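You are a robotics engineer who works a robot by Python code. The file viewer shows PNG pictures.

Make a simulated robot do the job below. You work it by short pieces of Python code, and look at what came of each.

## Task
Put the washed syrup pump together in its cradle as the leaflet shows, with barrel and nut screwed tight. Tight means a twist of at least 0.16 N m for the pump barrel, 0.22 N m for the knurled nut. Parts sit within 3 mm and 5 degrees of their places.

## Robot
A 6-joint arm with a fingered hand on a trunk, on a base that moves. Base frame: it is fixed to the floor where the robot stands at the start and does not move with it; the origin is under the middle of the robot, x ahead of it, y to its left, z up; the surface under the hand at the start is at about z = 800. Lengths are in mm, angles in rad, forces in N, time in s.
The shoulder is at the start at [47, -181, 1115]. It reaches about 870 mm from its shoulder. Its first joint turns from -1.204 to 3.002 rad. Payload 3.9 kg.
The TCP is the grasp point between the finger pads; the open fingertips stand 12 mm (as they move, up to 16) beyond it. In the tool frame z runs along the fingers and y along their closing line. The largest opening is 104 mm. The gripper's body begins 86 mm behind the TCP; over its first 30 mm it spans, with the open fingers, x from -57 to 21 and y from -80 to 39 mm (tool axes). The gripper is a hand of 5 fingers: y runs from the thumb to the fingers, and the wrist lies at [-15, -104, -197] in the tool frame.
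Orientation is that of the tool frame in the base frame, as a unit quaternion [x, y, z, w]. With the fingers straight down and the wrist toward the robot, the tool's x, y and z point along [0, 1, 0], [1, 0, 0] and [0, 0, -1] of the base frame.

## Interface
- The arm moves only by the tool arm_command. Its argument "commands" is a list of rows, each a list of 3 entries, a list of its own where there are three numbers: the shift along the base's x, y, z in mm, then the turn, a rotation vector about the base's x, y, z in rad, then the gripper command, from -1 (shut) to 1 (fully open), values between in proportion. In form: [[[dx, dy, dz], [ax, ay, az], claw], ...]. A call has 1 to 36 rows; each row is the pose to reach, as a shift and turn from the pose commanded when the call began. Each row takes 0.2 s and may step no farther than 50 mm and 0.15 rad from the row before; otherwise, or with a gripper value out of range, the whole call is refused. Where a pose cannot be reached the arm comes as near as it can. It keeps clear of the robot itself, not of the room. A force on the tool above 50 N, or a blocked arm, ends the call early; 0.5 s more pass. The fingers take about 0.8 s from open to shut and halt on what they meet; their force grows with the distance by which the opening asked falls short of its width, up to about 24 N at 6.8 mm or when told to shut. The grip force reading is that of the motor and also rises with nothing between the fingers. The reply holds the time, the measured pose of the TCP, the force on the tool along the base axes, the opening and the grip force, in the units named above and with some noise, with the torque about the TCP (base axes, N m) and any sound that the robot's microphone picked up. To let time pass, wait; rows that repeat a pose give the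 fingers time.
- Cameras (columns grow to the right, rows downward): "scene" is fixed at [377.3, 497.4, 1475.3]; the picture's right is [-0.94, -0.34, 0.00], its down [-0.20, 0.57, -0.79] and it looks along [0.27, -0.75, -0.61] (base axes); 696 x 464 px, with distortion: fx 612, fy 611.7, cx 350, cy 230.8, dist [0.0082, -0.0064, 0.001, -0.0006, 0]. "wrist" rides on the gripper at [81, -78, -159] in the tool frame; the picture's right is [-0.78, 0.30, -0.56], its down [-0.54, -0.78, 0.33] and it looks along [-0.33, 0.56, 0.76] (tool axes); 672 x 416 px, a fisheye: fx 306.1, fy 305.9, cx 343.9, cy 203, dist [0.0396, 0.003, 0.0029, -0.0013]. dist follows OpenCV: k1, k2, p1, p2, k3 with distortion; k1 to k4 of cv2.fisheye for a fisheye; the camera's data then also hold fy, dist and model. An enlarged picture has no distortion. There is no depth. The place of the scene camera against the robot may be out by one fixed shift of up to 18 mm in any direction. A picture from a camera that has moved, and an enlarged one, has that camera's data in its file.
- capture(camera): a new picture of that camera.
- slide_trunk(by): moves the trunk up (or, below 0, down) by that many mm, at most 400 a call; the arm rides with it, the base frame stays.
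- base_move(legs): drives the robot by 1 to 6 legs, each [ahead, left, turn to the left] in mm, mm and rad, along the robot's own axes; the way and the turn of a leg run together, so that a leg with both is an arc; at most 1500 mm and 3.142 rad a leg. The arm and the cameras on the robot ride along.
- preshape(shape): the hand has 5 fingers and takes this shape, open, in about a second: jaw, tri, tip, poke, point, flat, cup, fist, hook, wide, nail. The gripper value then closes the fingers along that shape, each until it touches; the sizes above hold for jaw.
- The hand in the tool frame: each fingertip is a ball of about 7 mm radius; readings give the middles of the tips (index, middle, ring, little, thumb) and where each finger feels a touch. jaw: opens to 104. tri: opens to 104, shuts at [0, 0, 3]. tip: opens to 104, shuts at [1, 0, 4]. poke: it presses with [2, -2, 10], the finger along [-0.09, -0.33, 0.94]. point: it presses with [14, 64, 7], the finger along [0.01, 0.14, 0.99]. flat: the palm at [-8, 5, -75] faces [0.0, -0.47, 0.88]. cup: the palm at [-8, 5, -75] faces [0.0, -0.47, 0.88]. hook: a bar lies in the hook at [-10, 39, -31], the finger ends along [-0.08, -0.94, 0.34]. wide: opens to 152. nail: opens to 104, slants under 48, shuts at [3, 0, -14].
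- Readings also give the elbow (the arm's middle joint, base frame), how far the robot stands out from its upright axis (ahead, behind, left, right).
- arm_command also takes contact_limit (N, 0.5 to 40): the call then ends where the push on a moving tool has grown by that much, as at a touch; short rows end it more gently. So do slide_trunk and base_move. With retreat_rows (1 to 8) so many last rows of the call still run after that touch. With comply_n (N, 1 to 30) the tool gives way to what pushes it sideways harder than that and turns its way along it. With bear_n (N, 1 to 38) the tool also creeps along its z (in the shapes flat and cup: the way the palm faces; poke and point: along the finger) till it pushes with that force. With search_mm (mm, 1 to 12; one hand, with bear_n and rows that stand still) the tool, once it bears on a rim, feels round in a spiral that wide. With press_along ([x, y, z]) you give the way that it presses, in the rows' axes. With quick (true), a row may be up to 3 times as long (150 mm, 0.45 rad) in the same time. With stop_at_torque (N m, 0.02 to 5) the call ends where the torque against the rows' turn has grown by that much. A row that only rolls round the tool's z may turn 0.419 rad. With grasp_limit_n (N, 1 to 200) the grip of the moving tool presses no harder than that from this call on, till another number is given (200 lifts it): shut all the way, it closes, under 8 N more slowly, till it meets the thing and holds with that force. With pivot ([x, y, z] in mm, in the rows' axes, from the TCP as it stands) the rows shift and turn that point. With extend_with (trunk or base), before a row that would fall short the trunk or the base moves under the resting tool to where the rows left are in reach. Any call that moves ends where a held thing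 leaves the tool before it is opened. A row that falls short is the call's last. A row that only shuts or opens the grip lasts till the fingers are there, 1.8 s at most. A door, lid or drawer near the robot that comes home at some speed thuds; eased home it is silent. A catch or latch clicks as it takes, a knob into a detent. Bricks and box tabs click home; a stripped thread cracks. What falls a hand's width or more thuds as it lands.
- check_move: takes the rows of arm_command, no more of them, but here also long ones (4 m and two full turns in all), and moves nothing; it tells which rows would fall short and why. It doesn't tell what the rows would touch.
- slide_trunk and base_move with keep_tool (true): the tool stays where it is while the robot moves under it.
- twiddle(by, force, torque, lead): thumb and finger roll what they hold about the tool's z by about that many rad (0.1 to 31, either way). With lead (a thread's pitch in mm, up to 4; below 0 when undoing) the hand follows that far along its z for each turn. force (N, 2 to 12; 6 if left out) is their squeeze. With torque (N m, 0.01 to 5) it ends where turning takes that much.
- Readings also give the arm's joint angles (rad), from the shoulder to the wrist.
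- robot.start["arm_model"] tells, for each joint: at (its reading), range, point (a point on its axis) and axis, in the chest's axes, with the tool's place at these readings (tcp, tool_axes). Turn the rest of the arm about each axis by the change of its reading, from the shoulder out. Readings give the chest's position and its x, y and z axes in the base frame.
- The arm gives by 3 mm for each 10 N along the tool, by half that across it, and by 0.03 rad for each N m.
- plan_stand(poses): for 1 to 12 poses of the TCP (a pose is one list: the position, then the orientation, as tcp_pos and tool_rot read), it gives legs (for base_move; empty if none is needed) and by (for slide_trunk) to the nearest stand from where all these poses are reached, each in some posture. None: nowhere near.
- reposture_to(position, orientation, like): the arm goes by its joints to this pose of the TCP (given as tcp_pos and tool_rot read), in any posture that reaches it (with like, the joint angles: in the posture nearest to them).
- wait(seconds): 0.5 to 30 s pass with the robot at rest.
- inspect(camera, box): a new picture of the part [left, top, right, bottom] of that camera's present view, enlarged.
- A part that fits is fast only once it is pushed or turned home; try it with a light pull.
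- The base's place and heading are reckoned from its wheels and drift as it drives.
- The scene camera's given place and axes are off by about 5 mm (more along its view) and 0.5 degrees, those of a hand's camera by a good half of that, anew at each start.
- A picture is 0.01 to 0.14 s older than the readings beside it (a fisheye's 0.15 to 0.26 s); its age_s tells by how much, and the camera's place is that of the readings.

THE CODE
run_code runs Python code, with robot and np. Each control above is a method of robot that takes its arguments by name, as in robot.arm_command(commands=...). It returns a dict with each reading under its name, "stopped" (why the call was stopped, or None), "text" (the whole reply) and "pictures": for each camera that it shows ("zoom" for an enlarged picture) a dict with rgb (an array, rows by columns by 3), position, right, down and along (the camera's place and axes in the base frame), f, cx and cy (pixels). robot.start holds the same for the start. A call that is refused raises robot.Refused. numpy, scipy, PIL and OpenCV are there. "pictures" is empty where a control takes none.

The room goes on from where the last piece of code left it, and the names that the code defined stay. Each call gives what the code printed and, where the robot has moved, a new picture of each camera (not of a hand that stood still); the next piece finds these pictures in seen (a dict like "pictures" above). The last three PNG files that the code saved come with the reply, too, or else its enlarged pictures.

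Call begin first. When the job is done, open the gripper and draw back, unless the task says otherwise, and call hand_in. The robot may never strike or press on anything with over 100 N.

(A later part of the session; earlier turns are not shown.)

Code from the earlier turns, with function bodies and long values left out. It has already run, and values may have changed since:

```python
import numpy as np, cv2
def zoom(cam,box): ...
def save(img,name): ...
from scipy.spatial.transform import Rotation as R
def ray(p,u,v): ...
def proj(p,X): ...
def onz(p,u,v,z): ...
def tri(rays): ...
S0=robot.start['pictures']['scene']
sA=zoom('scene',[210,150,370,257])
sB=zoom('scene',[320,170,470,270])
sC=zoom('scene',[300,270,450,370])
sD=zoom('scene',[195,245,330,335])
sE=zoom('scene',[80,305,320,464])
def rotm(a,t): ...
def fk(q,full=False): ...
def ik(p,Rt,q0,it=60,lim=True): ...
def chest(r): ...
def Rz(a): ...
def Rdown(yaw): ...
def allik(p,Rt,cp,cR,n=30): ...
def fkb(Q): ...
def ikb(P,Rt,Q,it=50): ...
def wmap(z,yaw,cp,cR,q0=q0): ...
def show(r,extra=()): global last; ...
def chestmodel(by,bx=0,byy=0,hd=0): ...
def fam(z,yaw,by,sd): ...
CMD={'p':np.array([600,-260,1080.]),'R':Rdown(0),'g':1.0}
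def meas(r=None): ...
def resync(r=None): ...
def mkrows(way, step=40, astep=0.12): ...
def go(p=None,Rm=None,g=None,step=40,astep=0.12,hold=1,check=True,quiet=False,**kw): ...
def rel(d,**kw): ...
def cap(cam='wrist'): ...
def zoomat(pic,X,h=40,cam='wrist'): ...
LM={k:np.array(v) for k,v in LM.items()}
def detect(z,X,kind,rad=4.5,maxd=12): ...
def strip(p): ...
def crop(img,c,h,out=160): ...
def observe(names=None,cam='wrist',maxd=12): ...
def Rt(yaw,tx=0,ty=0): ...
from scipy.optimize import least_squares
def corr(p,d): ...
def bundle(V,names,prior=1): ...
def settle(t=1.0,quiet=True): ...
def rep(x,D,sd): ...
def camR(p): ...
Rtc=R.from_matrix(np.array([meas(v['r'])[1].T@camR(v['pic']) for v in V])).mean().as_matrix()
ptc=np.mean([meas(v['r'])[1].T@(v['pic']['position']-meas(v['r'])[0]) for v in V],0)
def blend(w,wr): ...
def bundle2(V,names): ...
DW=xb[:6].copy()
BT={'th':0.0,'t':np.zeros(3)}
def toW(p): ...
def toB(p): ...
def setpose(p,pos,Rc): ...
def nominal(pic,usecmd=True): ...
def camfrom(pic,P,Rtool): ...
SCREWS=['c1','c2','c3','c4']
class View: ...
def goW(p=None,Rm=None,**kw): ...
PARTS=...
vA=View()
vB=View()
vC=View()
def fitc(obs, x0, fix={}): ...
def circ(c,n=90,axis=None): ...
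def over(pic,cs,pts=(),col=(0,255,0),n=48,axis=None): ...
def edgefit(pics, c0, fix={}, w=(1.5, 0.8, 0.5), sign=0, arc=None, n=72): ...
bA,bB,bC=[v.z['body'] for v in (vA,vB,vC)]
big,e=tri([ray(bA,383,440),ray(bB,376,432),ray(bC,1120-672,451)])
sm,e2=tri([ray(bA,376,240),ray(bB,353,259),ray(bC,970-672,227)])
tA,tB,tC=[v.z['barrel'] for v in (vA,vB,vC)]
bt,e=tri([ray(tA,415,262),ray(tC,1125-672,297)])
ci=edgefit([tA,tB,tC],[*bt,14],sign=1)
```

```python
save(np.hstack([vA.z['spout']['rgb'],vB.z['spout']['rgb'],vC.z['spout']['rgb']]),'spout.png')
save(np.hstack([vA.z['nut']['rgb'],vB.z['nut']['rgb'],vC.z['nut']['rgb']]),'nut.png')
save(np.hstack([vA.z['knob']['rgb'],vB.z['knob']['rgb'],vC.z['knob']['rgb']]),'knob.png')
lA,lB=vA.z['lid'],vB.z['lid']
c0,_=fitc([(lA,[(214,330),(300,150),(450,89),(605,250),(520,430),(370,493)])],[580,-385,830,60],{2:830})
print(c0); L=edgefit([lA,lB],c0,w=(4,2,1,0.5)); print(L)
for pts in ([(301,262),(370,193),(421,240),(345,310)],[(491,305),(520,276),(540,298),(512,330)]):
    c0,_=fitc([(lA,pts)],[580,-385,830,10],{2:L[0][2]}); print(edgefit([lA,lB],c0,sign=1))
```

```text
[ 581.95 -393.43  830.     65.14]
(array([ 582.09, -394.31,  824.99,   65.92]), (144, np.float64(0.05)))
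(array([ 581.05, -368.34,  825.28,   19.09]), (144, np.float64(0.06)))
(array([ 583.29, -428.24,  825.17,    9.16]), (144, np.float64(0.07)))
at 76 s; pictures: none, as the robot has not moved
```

View /workdir/runs/start0/spout.png

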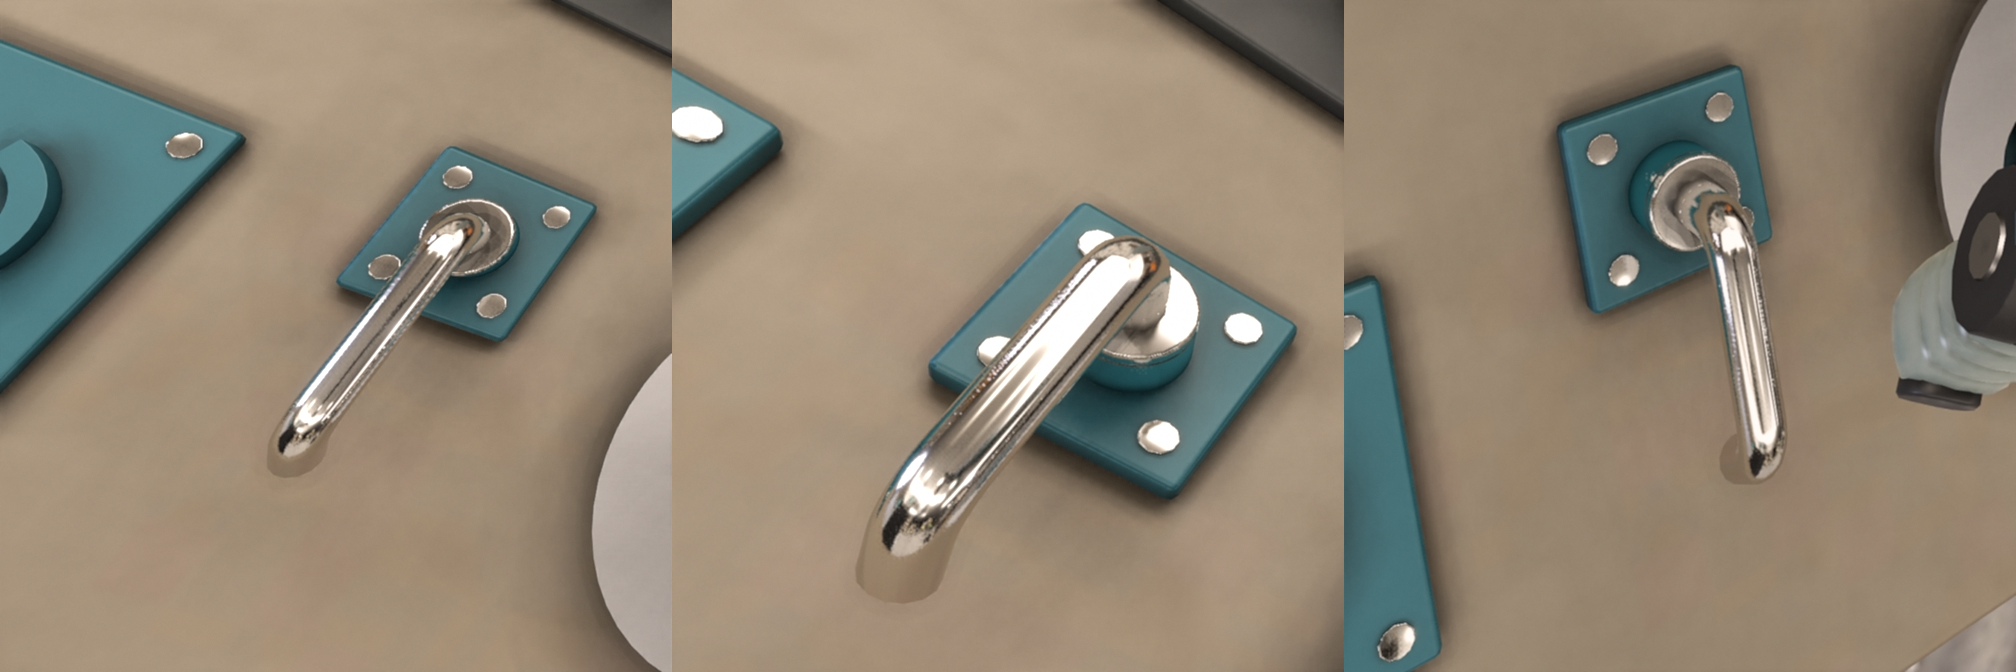

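View /workdir/runs/start0/nut.png

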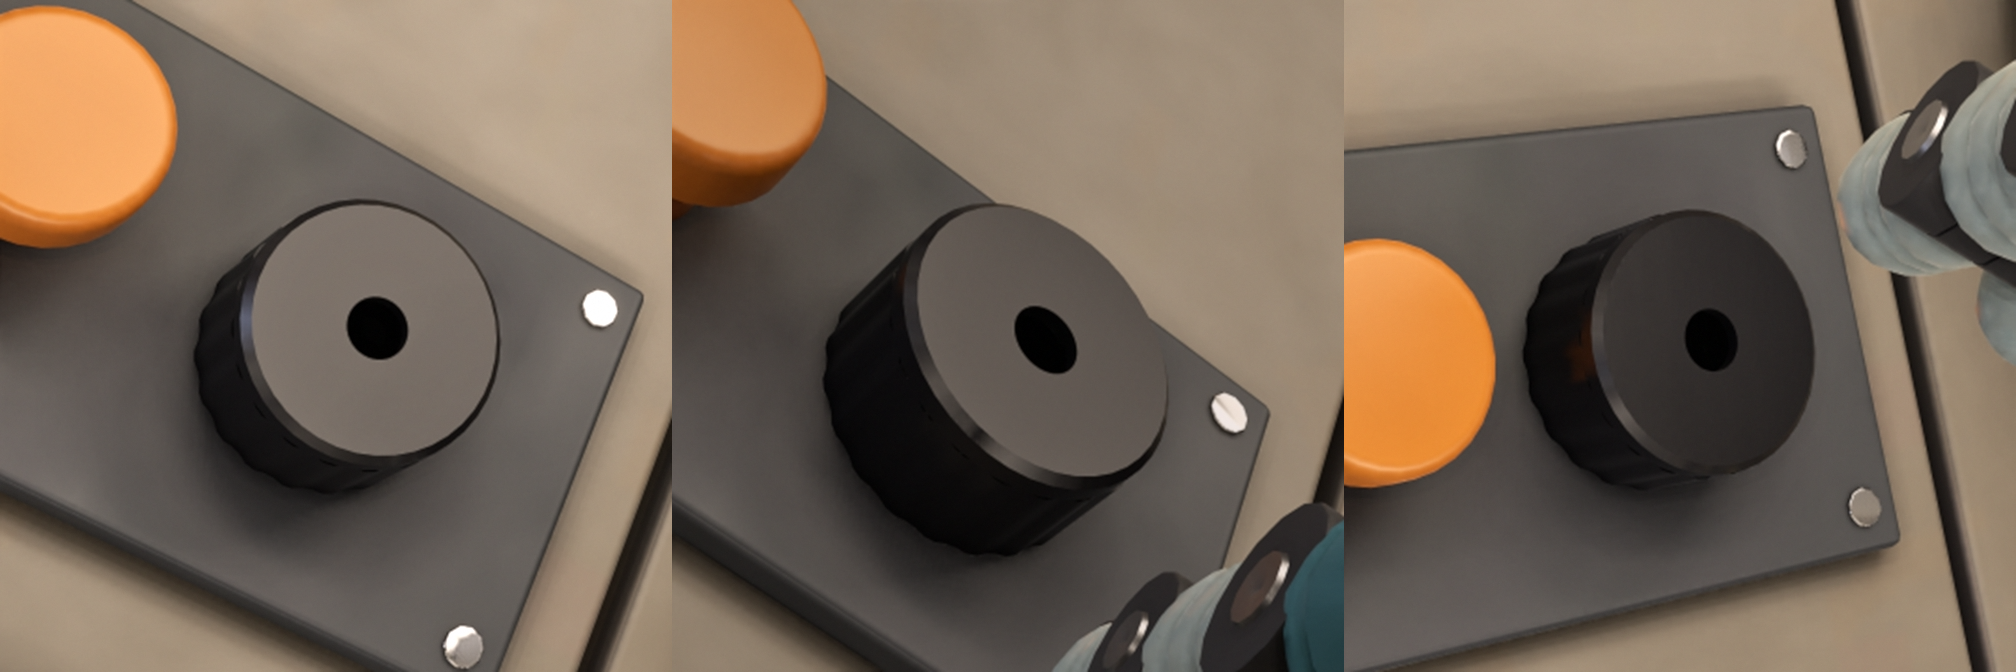

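View /workdir/runs/start0/knob.png

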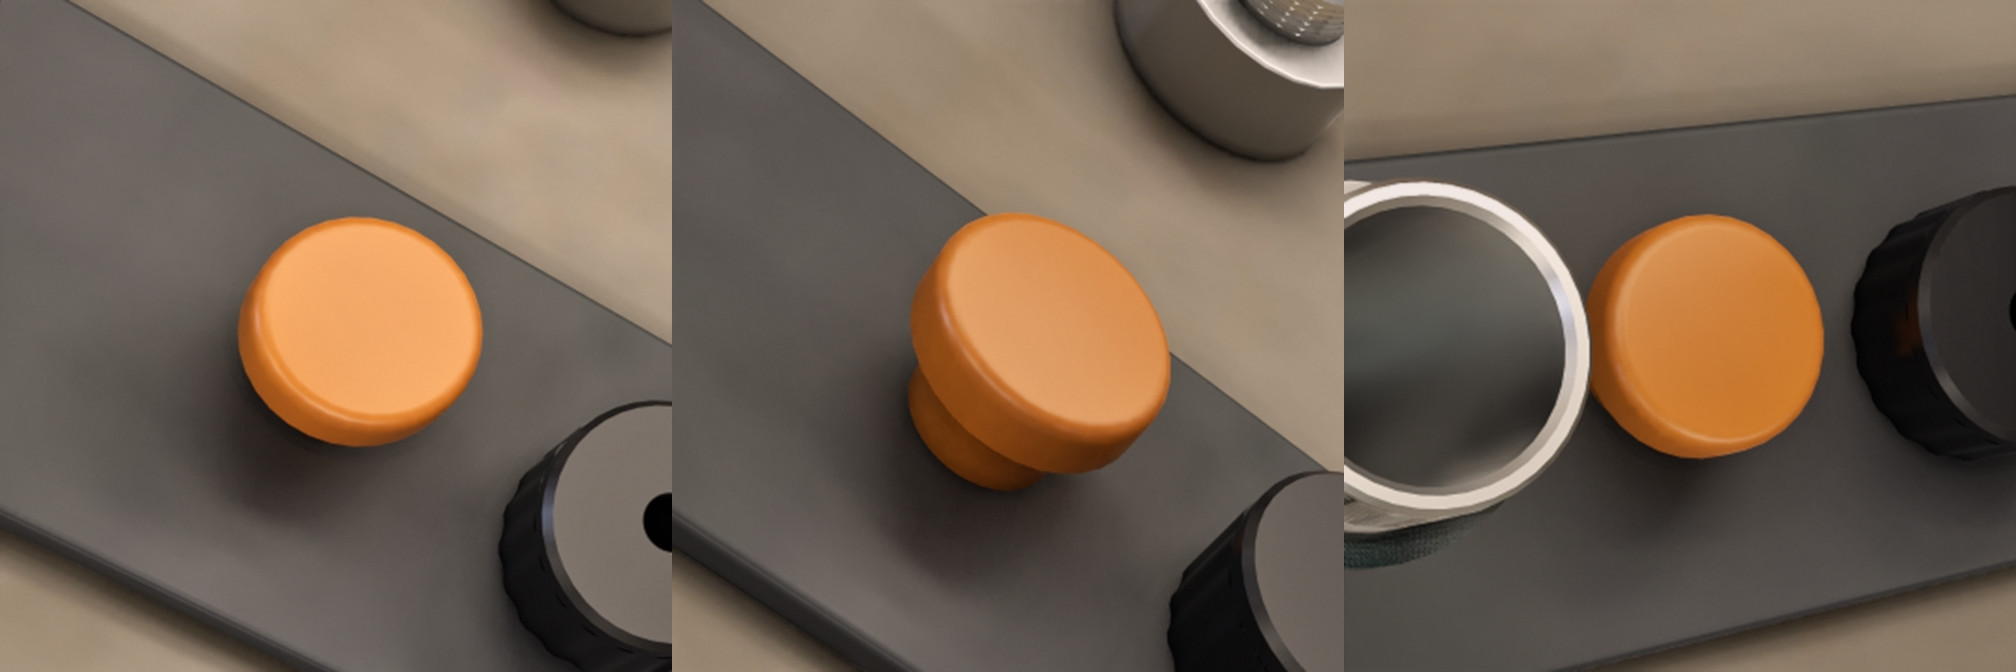

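```python
G={}
G['lid']=L[0]; G['lidbig']=np.array([581.05,-368.34,825.2,19.1]); G['lidsmall']=np.array([583.29,-428.24,825.2,9.2]); G['barrel']=ci[0]
Z=lambda k:[v.z[k] for v in (vA,vB,vC)]
nA,nB,nC=Z('nut'); X,e=tri([ray(nA,377,328),ray(nB,1046-672,340),ray(nC,1711-1344,340)]); G['nuthole']=edgefit(Z('nut'),[*X,5.5],sign=1)[0]; print('nut hole',G['nuthole'])
print('nut top',edgefit([nA,nB],[*X,21.5],sign=-1))
print('nut bottom',fitc([(nA,[(195,355),(215,425),(270,478),(330,492)]),(nB,[(825-672,380),(850-672,460),(920-672,530),(990-672,555)]),(nC,[(1524-1344,350),(1545-1344,430),(1600-1344,478),(1645-1344,489)])],[743,-403,806,23],{0:X[0],1:X[1]}))
kA,kB,kC=Z('knob')
c,e=fitc([(kA,[(360,217),(440,243),(482,325),(460,390),(290,240)]),(kB,[(1015-672,213),(1100-672,245),(1168-672,345),(960-672,228)]),(kC,[(1710-1344,214),(1790-1344,255),(1823-1344,340),(1795-1344,410)])],[745,-340,830,19]); print('knob top',c,e); G['knob']=c
print('knob head bottom',fitc([(kA,[(238,330),(265,400),(355,446)]),(kB,[(912-672,320),(940-672,395),(1010-672,455),(1070-672,473)]),(kC,[(1592-1344,380),(1640-1344,435),(1700-1344,458)])],c,{0:c[0],1:c[1]}))
print('knob foot',fitc([(kB,[(909-672,395),(925-672,445),(965-672,480),(1000-672,490),(1035-672,478)])],[*c[:2],806,12],{0:c[0],1:c[1]}))
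pA,pB,pC=Z('spout')
for k,a in {'s1':[(pA,457,177),(pB,1096-672,243),(pC,1602-1344,149)],'s2':[(pA,556,217),(pB,1244-672,328),(pC,1719-1344,107)],'s3':[(pA,491,306),(pB,1159-672,437)],'s4':[(pA,384,267),(pC,1623-1344,270)]}.items():
    X,e=tri([ray(*o) for o in a]); print(k,X,e); LM[k]=X
c,e=fitc([(pA,[(421,232),(440,206),(475,199),(508,213),(516,240),(498,268),(470,276)]),(pB,[(1197-672,305),(1190-672,338),(1165-672,357),(1130-672,361),(1180-672,270)]),(pC,[(1650-1344,205),(1665-1344,170),(1700-1344,153),(1730-1344,163),(1665-1344,240)])],[605,-258,825,12]); print('spout collar',c,e); G['spout']=c
print('spout knee',tri([ray(pA,460,235),ray(pB,1130-672,272),ray(pC,1724-1344,220)]),'knee2',tri([ray(pA,305,425),ray(pB,915-672,500),ray(pC,1762-1344,435)]),'end',tri([ray(pA,295,452),ray(pB,900-672,568),ray(pC,1745-1344,460)]))
for k,a in {'r1':[(nA,600,308),(nB,1229-672,412),(nC,1790-1344,149)],'r2':[(nA,463,646),(nC,1864-1344,507)]}.items():
    X,e=tri([ray(*o) for o in a]); print(k,X,e)
P2={'spring':([729,-38,845],45),'riser':([724,90,880],80),'piston':([720,150,870],80),'cradle':([562,-115,812],75)}
go([650,-180,1040],Rt(10),quiet=True)
go([620,-40,1030],Rt(55)); vD=View()
for k,(X,h) in P2.items(): vD.zoom(X,h,k)
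go([580,-130,930],Rt(20)); vE=View()
for k,(X,h) in P2.items(): vE.zoom(X,h,k)
save(vD.raw['rgb'],'vD.png')
```

```text
nut hole [ 742.22 -404.47  832.14    5.61]
nut top (array([ 742.29, -404.55,  832.08,   22.46]), (126, np.float64(0.04)))
nut bottom (array([ 742.1 , -404.47,  807.56,   24.1 ]), np.float64(0.66))
knob top [ 746.03 -340.11  833.55   19.3 ] 0.6
knob head bottom (array([ 746.03, -340.11,  824.99,   20.44]), np.float64(0.39))
knob foot (array([ 746.03, -340.11,  805.52,   12.34]), np.float64(0.13))
s1 [ 622.37 -241.63  808.48] [0.3, 0.3, 0.1]
s2 [ 623.55 -273.82  808.06] [0.1, 0.3, 0.2]
s3 [ 591.43 -275.19  808.55] [0.1, 0.1]
s4 [ 590.29 -242.93  807.37] [0.0, 0.0]
spout collar [ 605.85 -258.87  826.     12.19] 1.24
spout knee (array([ 603.99, -259.14,  843.33]), [0.3, 0.7, 0.5]) knee2 (array([ 548.76, -260.16,  842.19]), [0.6, 1.5, 2.0]) end (array([ 540.42, -260.7 ,  828.64]), [0.3, 0.3, 0.3])
r1 [ 779.85 -447.99  807.75] [0.3, 0.2, 0.5]
r2 [ 707.91 -450.56  807.73] [0.2, 0.2]
t 80.6 tcp [619.4, -40.7, 1030.7] rv° [ 0.2  0.  55.2] F [-0.1, -0.1, 0.0] T [0.01, 0.02, -0.02] gap 103.4 gf 0.0 q [ 0.98 -0.23  0.    1.32  0.32 -1.79 -0.65] stop None
 view ['c1', 'c3', 'c4'] shift [ 0.34 -0.05  0.3 ] res 0.09 P [ 620.23  -39.96 1029.97]
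t 83.3 tcp [579.8, -130.2, 930.3] rv° [-0.1 -0.1 20. ] F [-0.3, -0.2, 0.1] T [0.0, 0.0, -0.04] gap 103.4 gf 0.0 q [ 0.59 -0.19  0.    1.65  0.02 -1.59 -0.3 ] stop None
 view ['c1', 'c2', 'c3', 'c4'] shift [ 0.   -0.6   0.64] res 0.17 P [ 580.12 -130.63  930.55]
at 84 s; pictures: scene, wrist, vD.png
```

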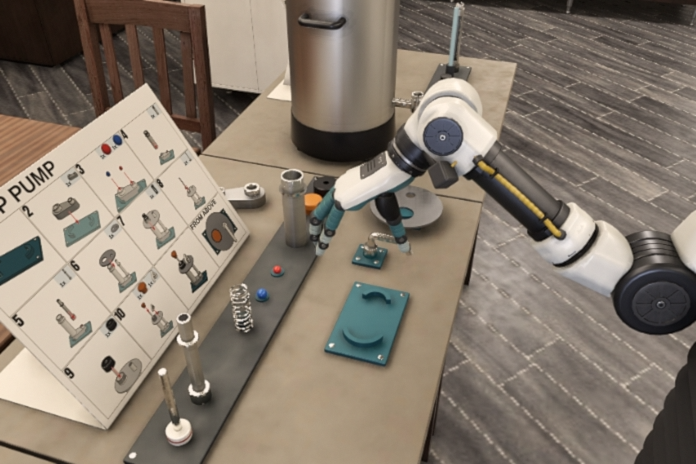

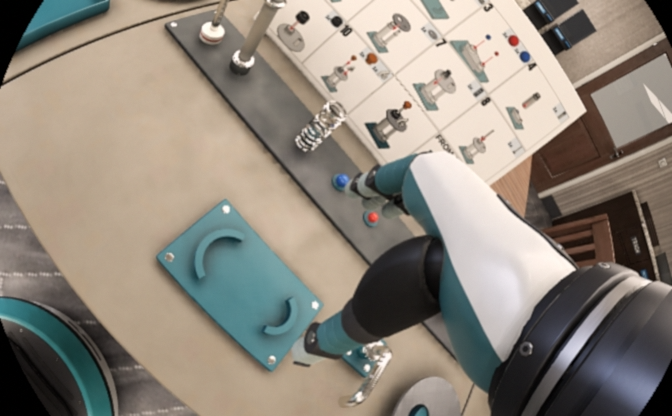

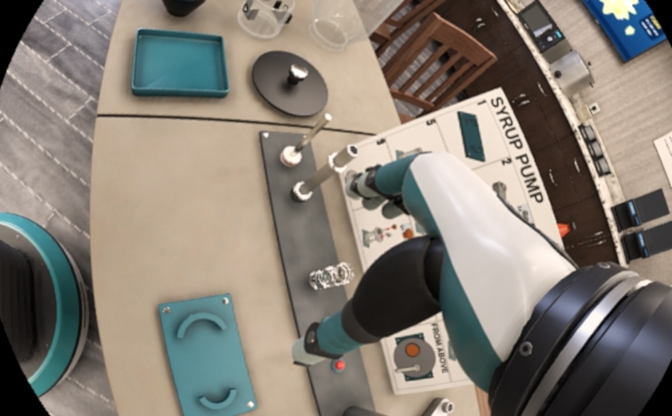

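```python
save(np.hstack([vD.z['cradle']['rgb'],vE.z['cradle']['rgb']]),'a.png')
save(np.hstack([vD.z['riser']['rgb'],vE.z['riser']['rgb']]),'b.png')
save(np.hstack([vD.z['spring']['rgb'],vE.z['spring']['rgb']]),'c.png')
```

```text
at 84 s; pictures: a.png, b.png, c.png
```

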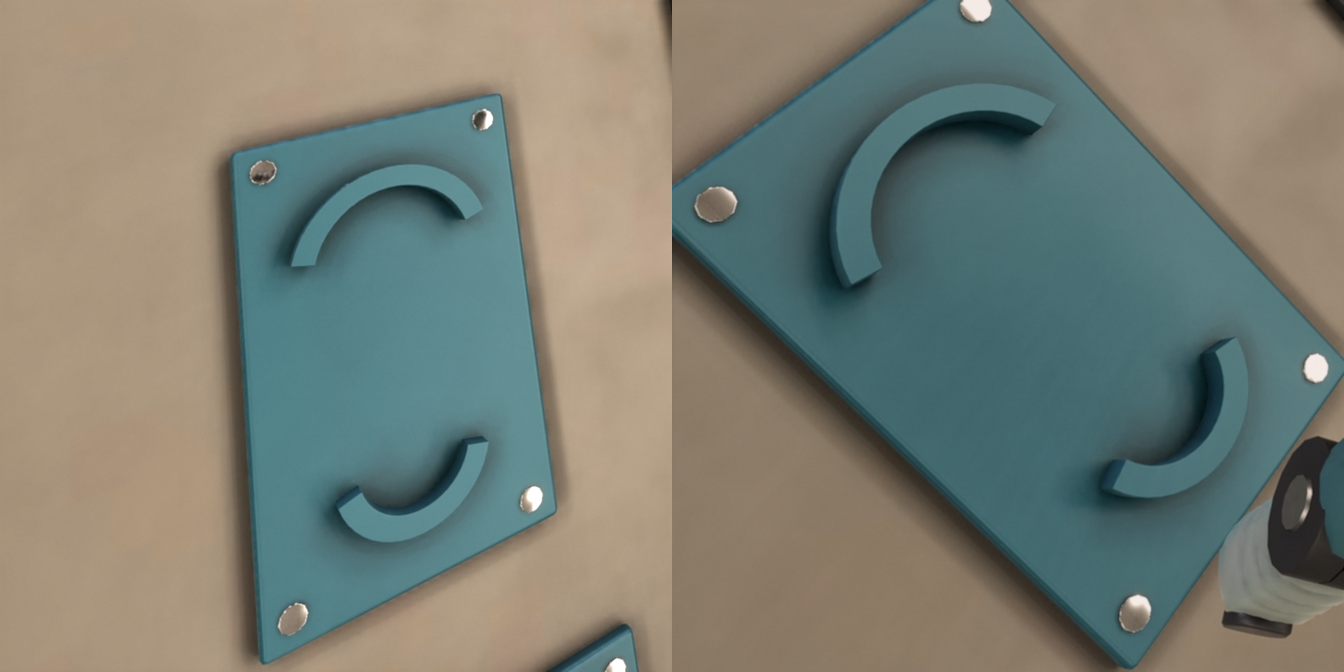

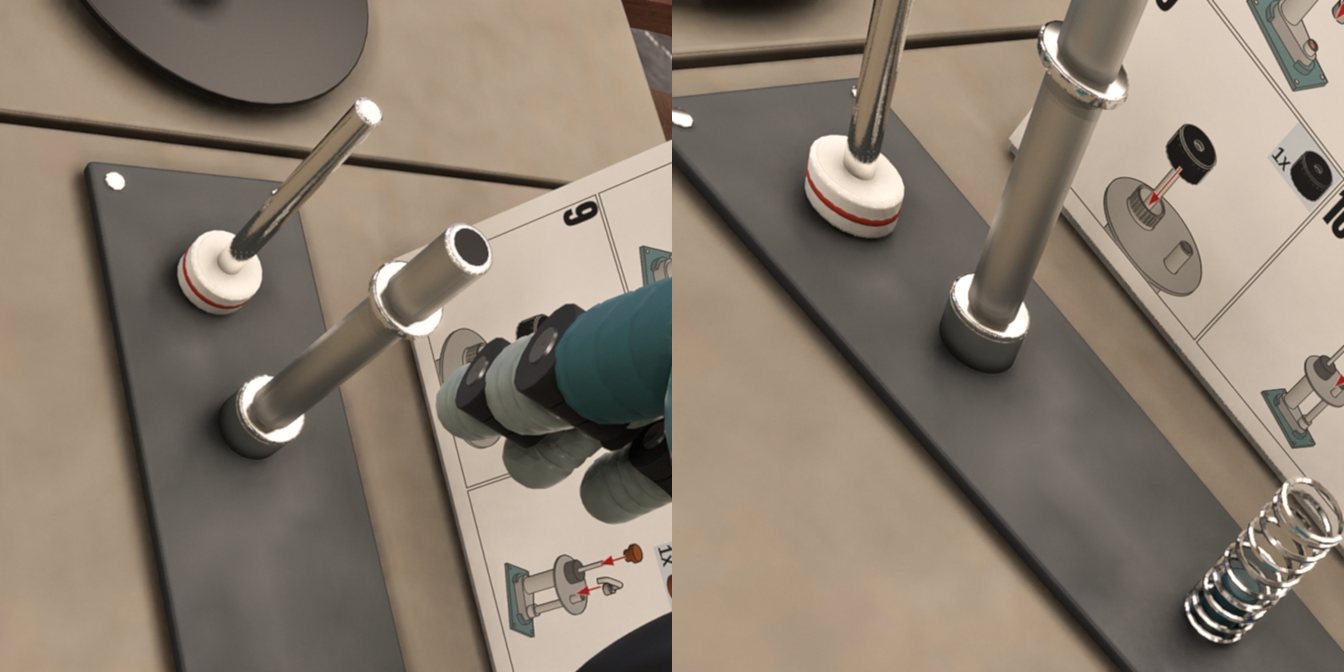

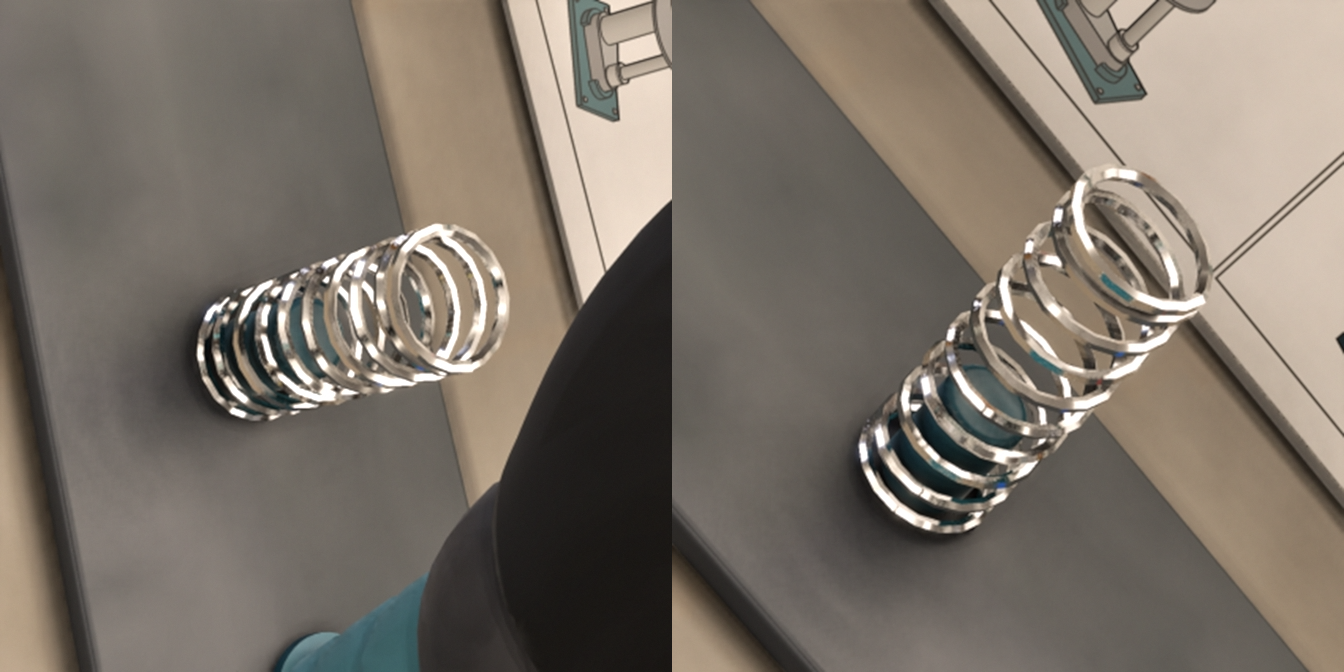

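```python
cD,cE=vD.z['cradle'],vE.z['cradle']
for n,a,b in [('bigL',(315,265),(881,268)),('bigR',(465,220),(1042,127)),('smL',(359,487),(1126,461)),('smR',(468,441),(1214,351))]:
    print(n,tri([ray(cD,*a),ray(cE,b[0]-672,b[1])]))
cb,e=fitc([(cD,[(315,265),(330,228),(365,194),(405,185),(440,195),(465,220)]),(cE,[(881-672,268),(870-672,215),(895-672,153),(960-672,113),(1042-672,127)])],[561,-90,814,25]); print(cb,e)
cs,e=fitc([(cD,[(359,487),(375,508),(405,515),(440,497),(468,441)]),(cE,[(1126-672,461),(1160-672,465),(1200-672,442),(1223-672,395),(1214-672,351)])],[563,-148,814,18]); print(cs,e)
cb=edgefit([cD,cE],cb,sign=1,arc=(30,150),w=(1,0.5))[0]; cs=edgefit([cD,cE],cs,sign=1,arc=(210,330),w=(1,0.5))[0]; print(cb,cs)
cc=np.mean([LM[k] for k in SCREWS],0); ua=(LM['c3']+LM['c4']-LM['c1']-LM['c2']); ua[2]=0; ua/=np.linalg.norm(ua); un=np.array([ua[1],-ua[0],0]); print(cc,np.degrees(np.arctan2(ua[1],ua[0])),(cb[:3]-cc)@ua,(cb[:3]-cc)@un,(cs[:3]-cc)@ua,(cs[:3]-cc)@un)
sD_,sE_=vD.z['spring'],vE.z['spring']
print('spring top',fitc([(sD_,[(440,225),(490,248),(508,295),(495,350),(455,374),(395,330),(400,250)]),(sE_,[(1110-672,165),(1170-672,188),(1207-672,245),(1205-672,300),(1160-672,318),(1100-672,280),(1068-672,205)])],[729,-38,880,13]))
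print('spring bottom',fitc([(sD_,[(197,355),(215,400),(255,420),(210,310)]),(sE_,[(858-672,450),(875-672,500),(935-672,534),(980-672,520)])],[729,-38,806,13],{2:807}))
# scene camera
sp=cap('scene'); SO=[]
sa=zoom('scene',[210,150,370,257]); sb=zoom('scene',[320,170,470,270]); sc_=zoom('scene',[300,270,450,370]); sd_=zoom('scene',[195,245,330,335]); se=zoom('scene',[80,305,320,464])
SO=[(sA,(356,108),G['barrel'][:3]),(sA,(503,140),G['nuthole'][:3]),(sA,(184,157),big),(sA,(460,121),[779.85,-447.99,807.75]),(sA,(611,147),[707.91,-450.56,807.73]),(sB,(385,197),G['lidbig'][:3]),(sB,(419,114),G['lidsmall'][:3]),(sB,(286,369),LM['s3']),(sB,(263,422),LM['s4']),(sB,(178,405),LM['s1']),
 (sC,(272,69),LM['c1']),(sC,(476,113),LM['c2']),(sC,(374,400),LM['c3']),(sC,(149,346),LM['c4']),(sD,(423,126),LM['red']),(sD,(344,247),LM['blue'])]
rD=vD.z['riser']; rE=vE.z['riser']; X,e=tri([ray(rD,115,181),ray(rE,681-672,119)]); print('r3',X,e); SO.append((sE,(154,434),X))
def resS(d): return np.r_[np.concatenate([(proj(corr(p,d),X)[0]-uv)/p['f']*1000/0.4 for p,uv,X in SO]),d[:3]/12,d[3:]/0.01]
s=least_squares(resS,np.zeros(6),x_scale=[1,1,1,.002,.002,.002],loss='soft_l1'); DS=s.x; print(DS[:3],np.degrees(DS[3:]),(s.fun[:-6]*0.4).round(1))
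def szoom(X,h=40):
    return corr(zoomat(corr(S0,DS),X,h,'scene'),DS)
print('riser top',tri([ray(corr(sE,DS),299,38),ray(rD,468,247)]),'rod top',tri([ray(corr(sE,DS),239,191),ray(rD,368,112)]))
```

```text
bigL (array([537.12, -83.67, 814.9 ]), [0.1, 0.1])
bigR (array([584.26, -81.97, 817.22]), [0.0, 0.0])
smL (array([ 546.36, -152.86,  819.04]), [0.9, 0.9])
smR (array([ 579.7 , -152.59,  815.94]), [0.4, 0.4])
[560.4  -88.97 818.08  24.43] 0.74
[ 563.26 -149.09  815.96   16.9 ] 0.41
[560.79 -89.15 817.45  24.61] [ 562.89 -148.8   817.98   16.59]
[ 561.83 -115.07  808.08] 92.09873674570524 25.934563205847144 -0.09618428821622346 -33.75321947183352 -0.17628870996946966
spring top (array([728.54, -39.03, 880.38,  12.85]), np.float64(0.55))
spring bottom (array([730.71, -38.75, 807.  ,  12.81]), np.float64(0.61))
r3 [684.6  189.86 807.93] [0.1, 0.1]
[ 0.02 12.38  5.43] [ 0.1   0.27 -0.18] [ 0.3 -0.2  0.1 -0.1 -0.2  0.7  1.  -0.   0.1  0.1 -0.1  0.2  0.2  0.4  0.2 -0.6 -0.   0.7 -0.2 -0.3 -0.1 -0.1  0.  -0.1 -0.3  0.  -0.6 -0.3 -0.3 -0.8 -0.1
 -0.  86.7 26.1]
riser top (array([723.67,  91.1 , 950.98]), [0.3, 0.3]) rod top (array([717.68, 150.28, 926.89]), [0.1, 0.1])
at 84 s; pictures: 342_zoom.png, 343_zoom.png, 344_zoom.png
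```

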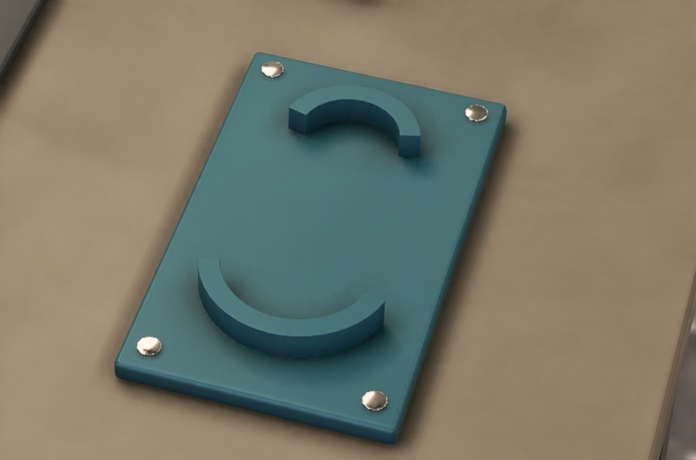

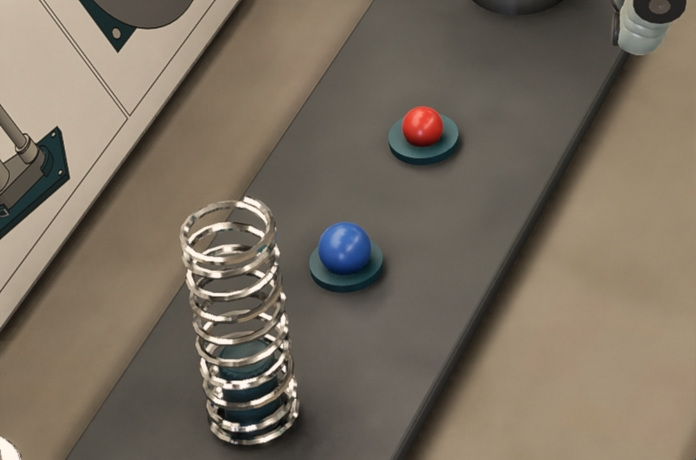

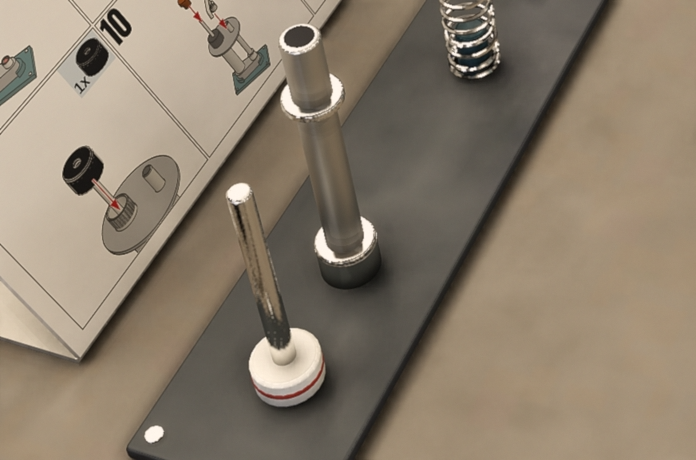

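```python
SO[-1]=(sE,(154,434),np.array([756.5,192.5,807.9]))
s=least_squares(resS,np.zeros(6),x_scale=[1,1,1,.002,.002,.002],loss='soft_l1'); DS=s.x; print(DS[:3],np.degrees(DS[3:]),(s.fun[:-6]*0.4).round(1))
print('riser top',tri([ray(corr(sE,DS),299,38),ray(rD,468,247)]),'rod top',tri([ray(corr(sE,DS),239,191),ray(rD,368,112)]))
BIG=cc+26*ua; SML=cc-34*ua; print(BIG,SML)
go([590,-150,930],Rt(10),quiet=True)
def gv(gap,mx=104): return float(np.clip(2*gap/mx-1,-1,1))
tiles=[];tw=[]
for sh in ('tri','tip','jaw'):
    r=robot.preshape(shape=sh); CMD['g']=1.0; print(sh,r['fingertips'],r['finger_gap'])
    for gap in (50,30,12):
        r=go(g=gv(gap),quiet=True,check=False); r=settle(0.5); print(gap,r['finger_gap'],r['fingertips'],r['gripper_force'])
        if gap==30: tiles.append(szoom([590,-150,960],55)['rgb']); tw.append(zoom('wrist',[220,120,480,380])['rgb'])
save(np.hstack(tiles),'a.png'); save(cv2.resize(np.hstack(tw),None,fx=0.7,fy=0.7),'b.png')
```

```text
[-0.17 10.21  4.95] [-0.02  0.28 -0.07] [ 0.2  0.2 -0.1 -0.1 -0.3  0.9  0.8 -0.1 -0.1 -0.1 -0.2 -0.  -0.   0.1  0.2 -0.6  0.   0.7 -0.1 -0.3  0.  -0.   0.1 -0.1  0.1  0.2 -0.2  0.1 -0.1 -0.4  0.2
  0.5 -0.1 -0.2]
riser top (array([723.77,  90.84, 951.63]), [0.2, 0.2]) rod top (array([717.91, 150.01, 927.51]), [0.4, 0.4])
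[560.88 -89.08 808.08] [ 563.08 -149.04  808.08]
tri [[7.5, 57.9, 2.7], [-8.9, 58.6, 4.2], [-25.5, -6.8, -52.8], [-37.1, -8.5, -56.6], [-0.3, -59.5, 1.5]] 101.7
50 49.7 [[9.0, 31.3, 4.7], [-9.2, 31.9, 3.8], [-25.4, -6.0, -55.8], [-37.1, -8.4, -60.6], [0.0, -32.3, 2.9]] 0.0
30 29.6 [[8.9, 22.0, 3.3], [-8.0, 22.8, 4.2], [-25.8, -7.8, -54.8], [-36.4, -8.4, -61.8], [-0.3, -23.7, 2.8]] 0.0
12 11.3 [[8.6, 13.0, 3.7], [-9.1, 12.1, 4.1], [-24.7, -7.3, -55.8], [-36.5, -7.2, -62.1], [0.1, -15.0, 3.0]] 0.0
tip [[0.9, 56.2, 2.1], [-9.3, -2.9, -45.7], [-24.7, -7.3, -55.8], [-36.5, -7.2, -62.1], [-0.1, -58.4, 2.4]] 96.3
50 48.9 [[-0.2, 32.1, 3.7], [-9.3, -4.0, -46.8], [-24.7, -7.3, -55.8], [-36.5, -7.2, -62.1], [0.2, -33.5, 2.6]] 0.3
30 29.1 [[0.1, 21.6, 4.1], [-9.3, -4.0, -46.8], [-25.5, -7.1, -54.3], [-36.2, -7.9, -62.7], [0.1, -23.1, 3.2]] 0.0
12 12.9 [[1.4, 12.7, 3.6], [-9.3, -4.0, -46.8], [-25.5, -7.1, -54.3], [-38.0, -8.0, -61.7], [-0.1, -13.5, 3.3]] 0.0
jaw [[5.9, 56.8, 3.7], [-11.0, 53.9, 3.8], [-28.3, 53.1, 1.7], [-42.9, 47.0, -14.0], [0.0, -58.3, 1.3]] 94.6
50 49.5 [[6.3, 32.4, 4.5], [-10.7, 32.1, 3.6], [-28.2, 32.4, -0.4], [-43.4, 35.8, -11.6], [-0.1, -32.9, 3.2]] 0.1
30 30.8 [[6.2, 21.7, 4.1], [-11.1, 21.3, 5.1], [-28.8, 21.7, 0.5], [-42.8, 25.1, -11.9], [0.0, -23.2, 3.3]] 0.1
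12 11.6 [[6.1, 13.1, 4.4], [-10.6, 12.9, 4.6], [-28.5, 14.0, 1.5], [-43.0, 14.9, -11.9], [0.1, -14.3, 2.7]] 0.1
at 105 s; pictures: scene, wrist, b.png
```

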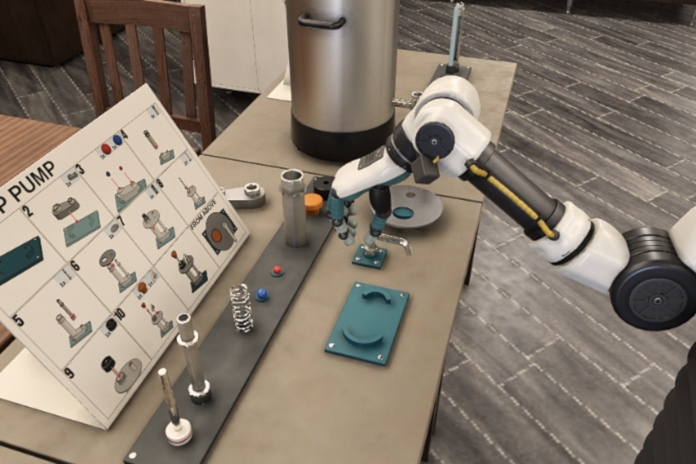

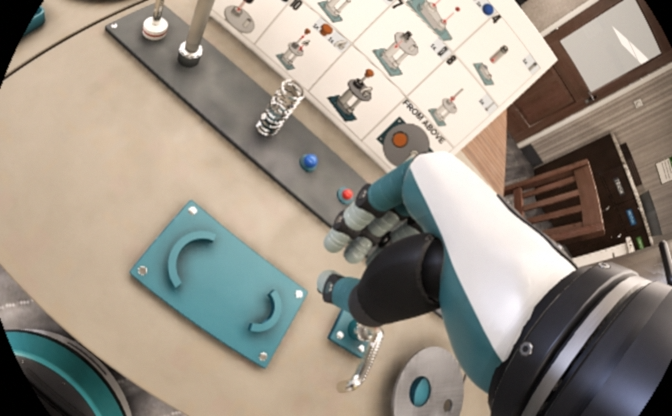

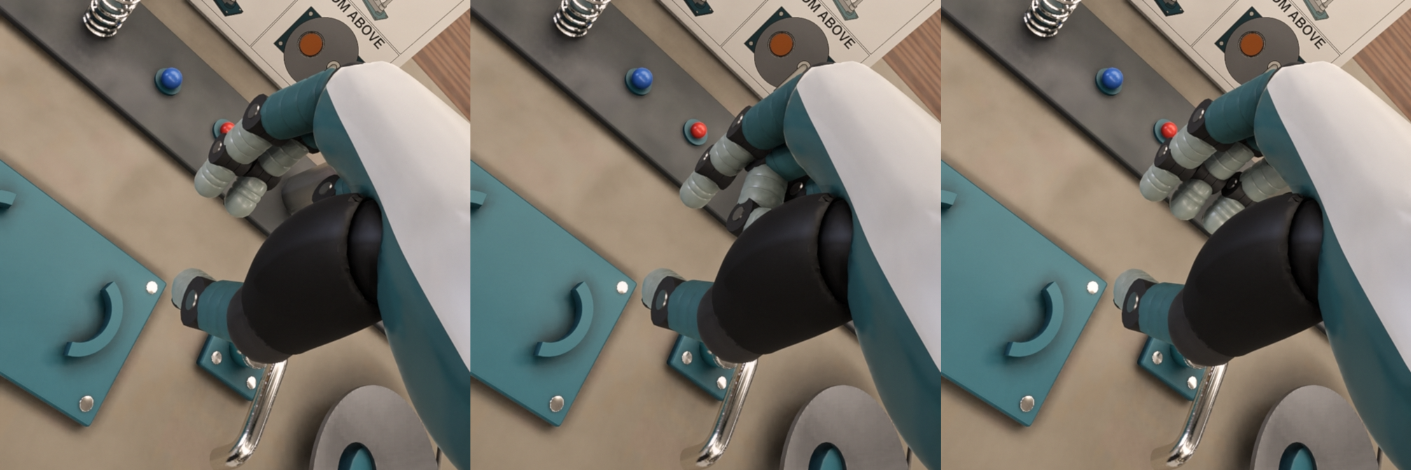

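View /workdir/runs/start0/a.png

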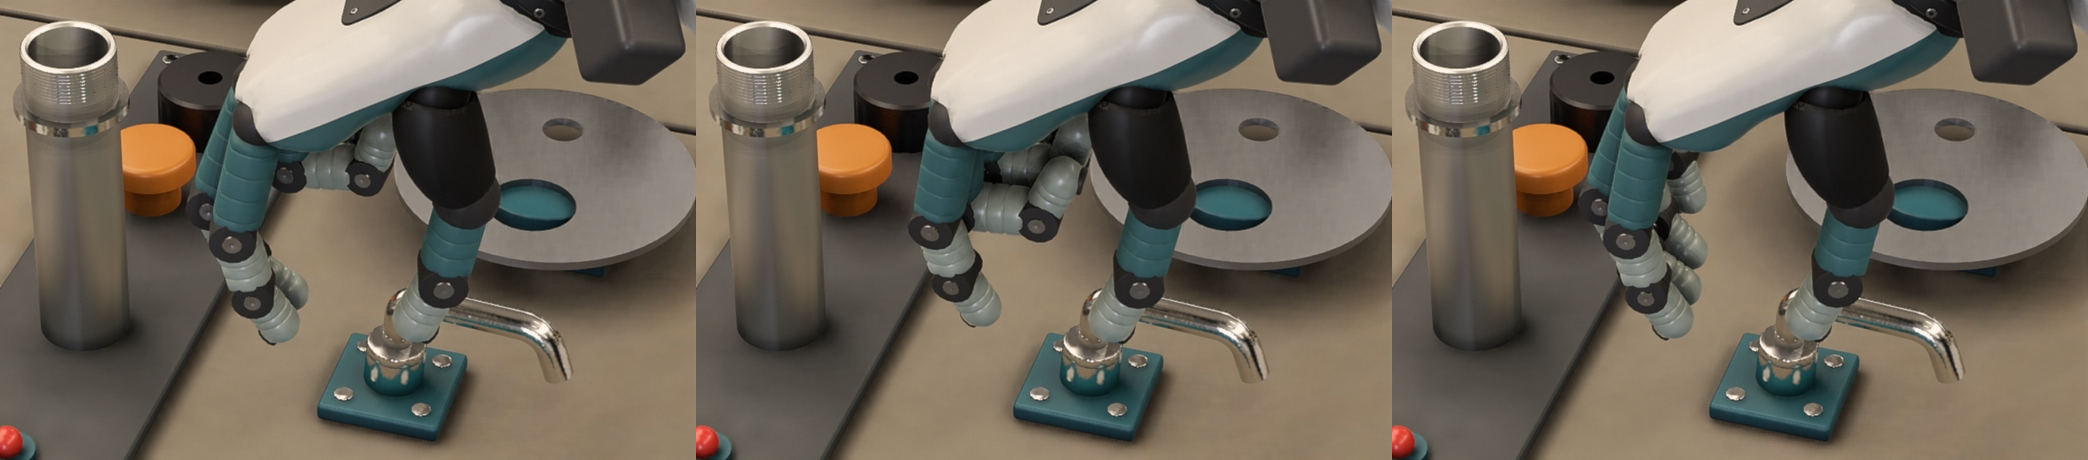

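```python
def chestmodel(by,bx=0,byy=0,hd=0):
    b=[-100,0,120]
    x_=np.polyval(np.polyfit(b,[47.5,11.7,-16.5],2),by); z_=np.polyval(np.polyfit(b,[1013.9,1119.9,1245],2),by); pit=np.polyval(np.polyfit(b,[0.284,0.143,0.034],2),by)
    return Rz(hd)@np.array([x_,-3.5,z_])+[bx,byy,0], Rz(hd)@R.from_rotvec([0,pit,0]).as_matrix()
def reach(poses,by,bx,byy,hd=0):
    cp,cR=chestmodel(by,bx,byy,hd); q=np.array([0.7,0.2,0,1.4,0.2,-1.6,0])
    for P,Rm in poses:
        q2,e=ik(cR.T@(np.array(P)-cp),cR.T@Rm,q); pts=fk(q2,True)[3]@cR.T+cp
        print('  ',np.round(P),'e %.3f'%e,q2,'elbow',pts[2].round(),'wrist',pts[4].round())
        if e<1e-3: q=q2
ps=[([867,-342,990],Rt(29)),([867,-342,832],Rt(29)),([860,-345,835],Rt(-45)),([860,-345,900],Rt(-45)),([875,-360,900],Rt(45)),([875,-360,813],Rt(45))]
for by,bx,byy in [(60,160,-50),(20,150,-80),(60,160,-120)]:
    print(by,bx,byy); reach(ps,by,bx,byy)
```

```text
60 160 -50
   [ 867 -342  990] e 0.000 [ 1.26  0.21  0.    0.88  0.47 -1.54 -0.57] elbow [ 505. -302. 1087.] wrist [ 783. -406. 1187.]
   [ 867 -342  832] e 0.000 [ 1.12  0.2   0.    0.65  0.52 -1.2  -0.72] elbow [ 489. -298. 1043.] wrist [ 783. -406. 1029.]
   [ 860 -345  835] e 0.000 [ 0.99 -0.01  0.    0.77 -0.47 -1.23  0.85] elbow [ 474. -229. 1002.] wrist [ 776. -282. 1032.]
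   [ 860 -345  900] e 0.000 [ 1.04 -0.01  0.    0.88 -0.45 -1.38  0.77] elbow [ 483. -228. 1017.] wrist [ 776. -282. 1097.]
   [ 875 -360  900] e 0.060 [ 1.55  0.24  0.    0.03  0.6  -1.22 -1.17] elbow [ 517. -311. 1180.] wrist [ 794. -435. 1100.]
   [ 875 -360  813] e 0.104 [ 1.08  0.24  0.    0.7   0.66 -1.35 -1.01] elbow [ 481. -312. 1034.] wrist [ 773. -426. 1019.]
20 150 -80
   [ 867 -342  990] e 0.000 [ 1.35  0.16  0.    0.93  0.43 -1.62 -0.5 ] elbow [ 512. -315. 1058.] wrist [ 783. -406. 1187.]
   [ 867 -342  832] e 0.000 [ 1.13  0.16  0.    0.86  0.45 -1.34 -0.6 ] elbow [ 486. -314.  988.] wrist [ 783. -406. 1029.]
   [ 860 -345  835] e 0.000 [ 1.05 -0.06  0.    0.86 -0.51 -1.35  0.83] elbow [ 478. -241.  966.] wrist [ 776. -282. 1032.]
   [ 860 -345  900] e 0.000 [ 1.13 -0.07  0.    0.93 -0.5  -1.48  0.76] elbow [ 491. -240.  989.] wrist [ 776. -282. 1097.]
   [ 875 -360  900] e 0.009 [ 1.53  0.21  0.    0.3   0.58 -1.35 -1.01] elbow [ 519. -330. 1115.] wrist [ 810. -444. 1097.]
   [ 875 -360  813] e 0.050 [ 1.53  0.2   0.    0.03  0.61 -1.13 -1.16] elbow [ 519. -327. 1115.] wrist [ 795. -438. 1014.]
60 160 -120
   [ 867 -342  990] e 0.000 [ 1.2   0.09  0.    1.01  0.37 -1.57 -0.46] elbow [ 504. -331. 1066.] wrist [ 783. -406. 1187.]
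   [ 867 -342  832] e 0.000 [ 1.03  0.08  0.    0.83  0.4  -1.24 -0.58] elbow [ 480. -329. 1014.] wrist [ 783. -406. 1029.]
   [ 860 -345  835] e 0.000 [ 0.98 -0.13  0.    0.76 -0.59 -1.26  0.93] elbow [ 471. -259. 1002.] wrist [ 776. -282. 1032.]
   [ 860 -345  900] e 0.000 [ 1.04 -0.14  0.    0.88 -0.57 -1.41  0.85] elbow [ 480. -257. 1017.] wrist [ 776. -282. 1097.]
   [ 875 -360  900] e 0.000 [ 1.31  0.15  0.    0.52  0.56 -1.36 -0.92] elbow [ 513. -350. 1100.] wrist [ 812. -444. 1097.]
   [ 875 -360  813] e 0.053 [ 1.4   0.14  0.    0.08  0.61 -1.06 -1.13] elbow [ 519. -347. 1128.] wrist [ 797. -440. 1014.]
at 105 s; pictures: none, as the robot has not moved
```

```python
def preshape(sh):
    r=robot.preshape(shape=sh); CMD['g']=1.0; globals()['last']=r; return r
def localize(lms=None,maxd=15):
    lms=lms or ['c1','c2','c3','c4','s1','s2','s3','s4']
    v=View(lms,maxd=maxd); 
    ks=list(v.obs); print(' localize with',ks)
    if len(ks)<2: return v
    def res(x):
        out=[]; Q=Rz(x[2])
        for k,(z,uv) in v.obs.items():
            q=camfrom(z,v.P0+np.array([x[0],x[1],x[3]]),Q@v.R0)
            out+=list((proj(q,LM[k])[0]-uv)/q['f']*np.linalg.norm(LM[k]-q['position'])/0.12)
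        return np.r_[out,x[:2]/15,x[2]/0.02,x[3]/0.5]
    s=least_squares(res,np.zeros(4),x_scale=[1,1,.003,1],loss='soft_l1',f_scale=2); x=s.x
    pb=toB(v.P0); BT['th']+=x[2]; BT['t']=v.P0+np.array([x[0],x[1],0])-Rz(BT['th'])@pb
    print(' shift',x[[0,1,3]],'turn° %.2f'%np.degrees(x[2]),'res',(s.fun[:-4]*0.12).round(2),'BT',np.degrees(BT['th']).round(2),BT['t'])
    return v
def base(legs,**kw):
    r=robot.base_move(legs=legs,**kw); show(r,['robot x, y, heading']); r=settle(1.0); resync(r); return r
def trunk(by,**kw):
    r=robot.slide_trunk(by=by,**kw); show(r,['trunk travel left (down, up)']); r=settle(0.5); resync(r); return r
preshape('tri')
go([560,-200,1040],Rt(15),g=gv(48))
base([[160,-100,0]])
v=localize(['c1','c2','c3','c4','s1','s2','s3','s4','red','blue'])
```

```text
t 107.7 tcp [558.9, -199.8, 1041.7] rv° [ 0.1  0.2 15.2] F [-0.3, 0.0, 0.7] T [0.02, 0.01, -0.02] gap 46.8 gf 0.1 q [ 0.75 -0.01  0.    1.83  0.16 -1.91 -0.16] stop None
t 109.5 tcp [715.7, -301.2, 1043.8] rv° [ 0.1  0.1 15. ] F [0.4, 0.8, -0.5] T [-0.06, 0.02, -0.01] gap 48.5 gf 0.1 q [ 0.75 -0.02  0.    1.84  0.15 -1.92 -0.16] stop None ('robot x, y, heading', [158.4, -101.0, -0.007])
 localize with ['c1', 'c2', 'c4', 's1', 's2', 's3', 's4', 'red', 'blue']
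 shift [ 0.46  1.32 -0.2 ] turn° 0.07 res [ 0.07 -0.1   0.18  0.19  0.16 -0.05 -0.21 -0.17  0.14  0.1   0.02  0.56 -0.33  0.02 -0.29 -0.18 -0.07 -0.15] BT 0.07 [0.08 0.41 0.  ]
at 112 s; pictures: scene, wrist, 388_zoom.png, 389_zoom.png, 390_zoom.png
```

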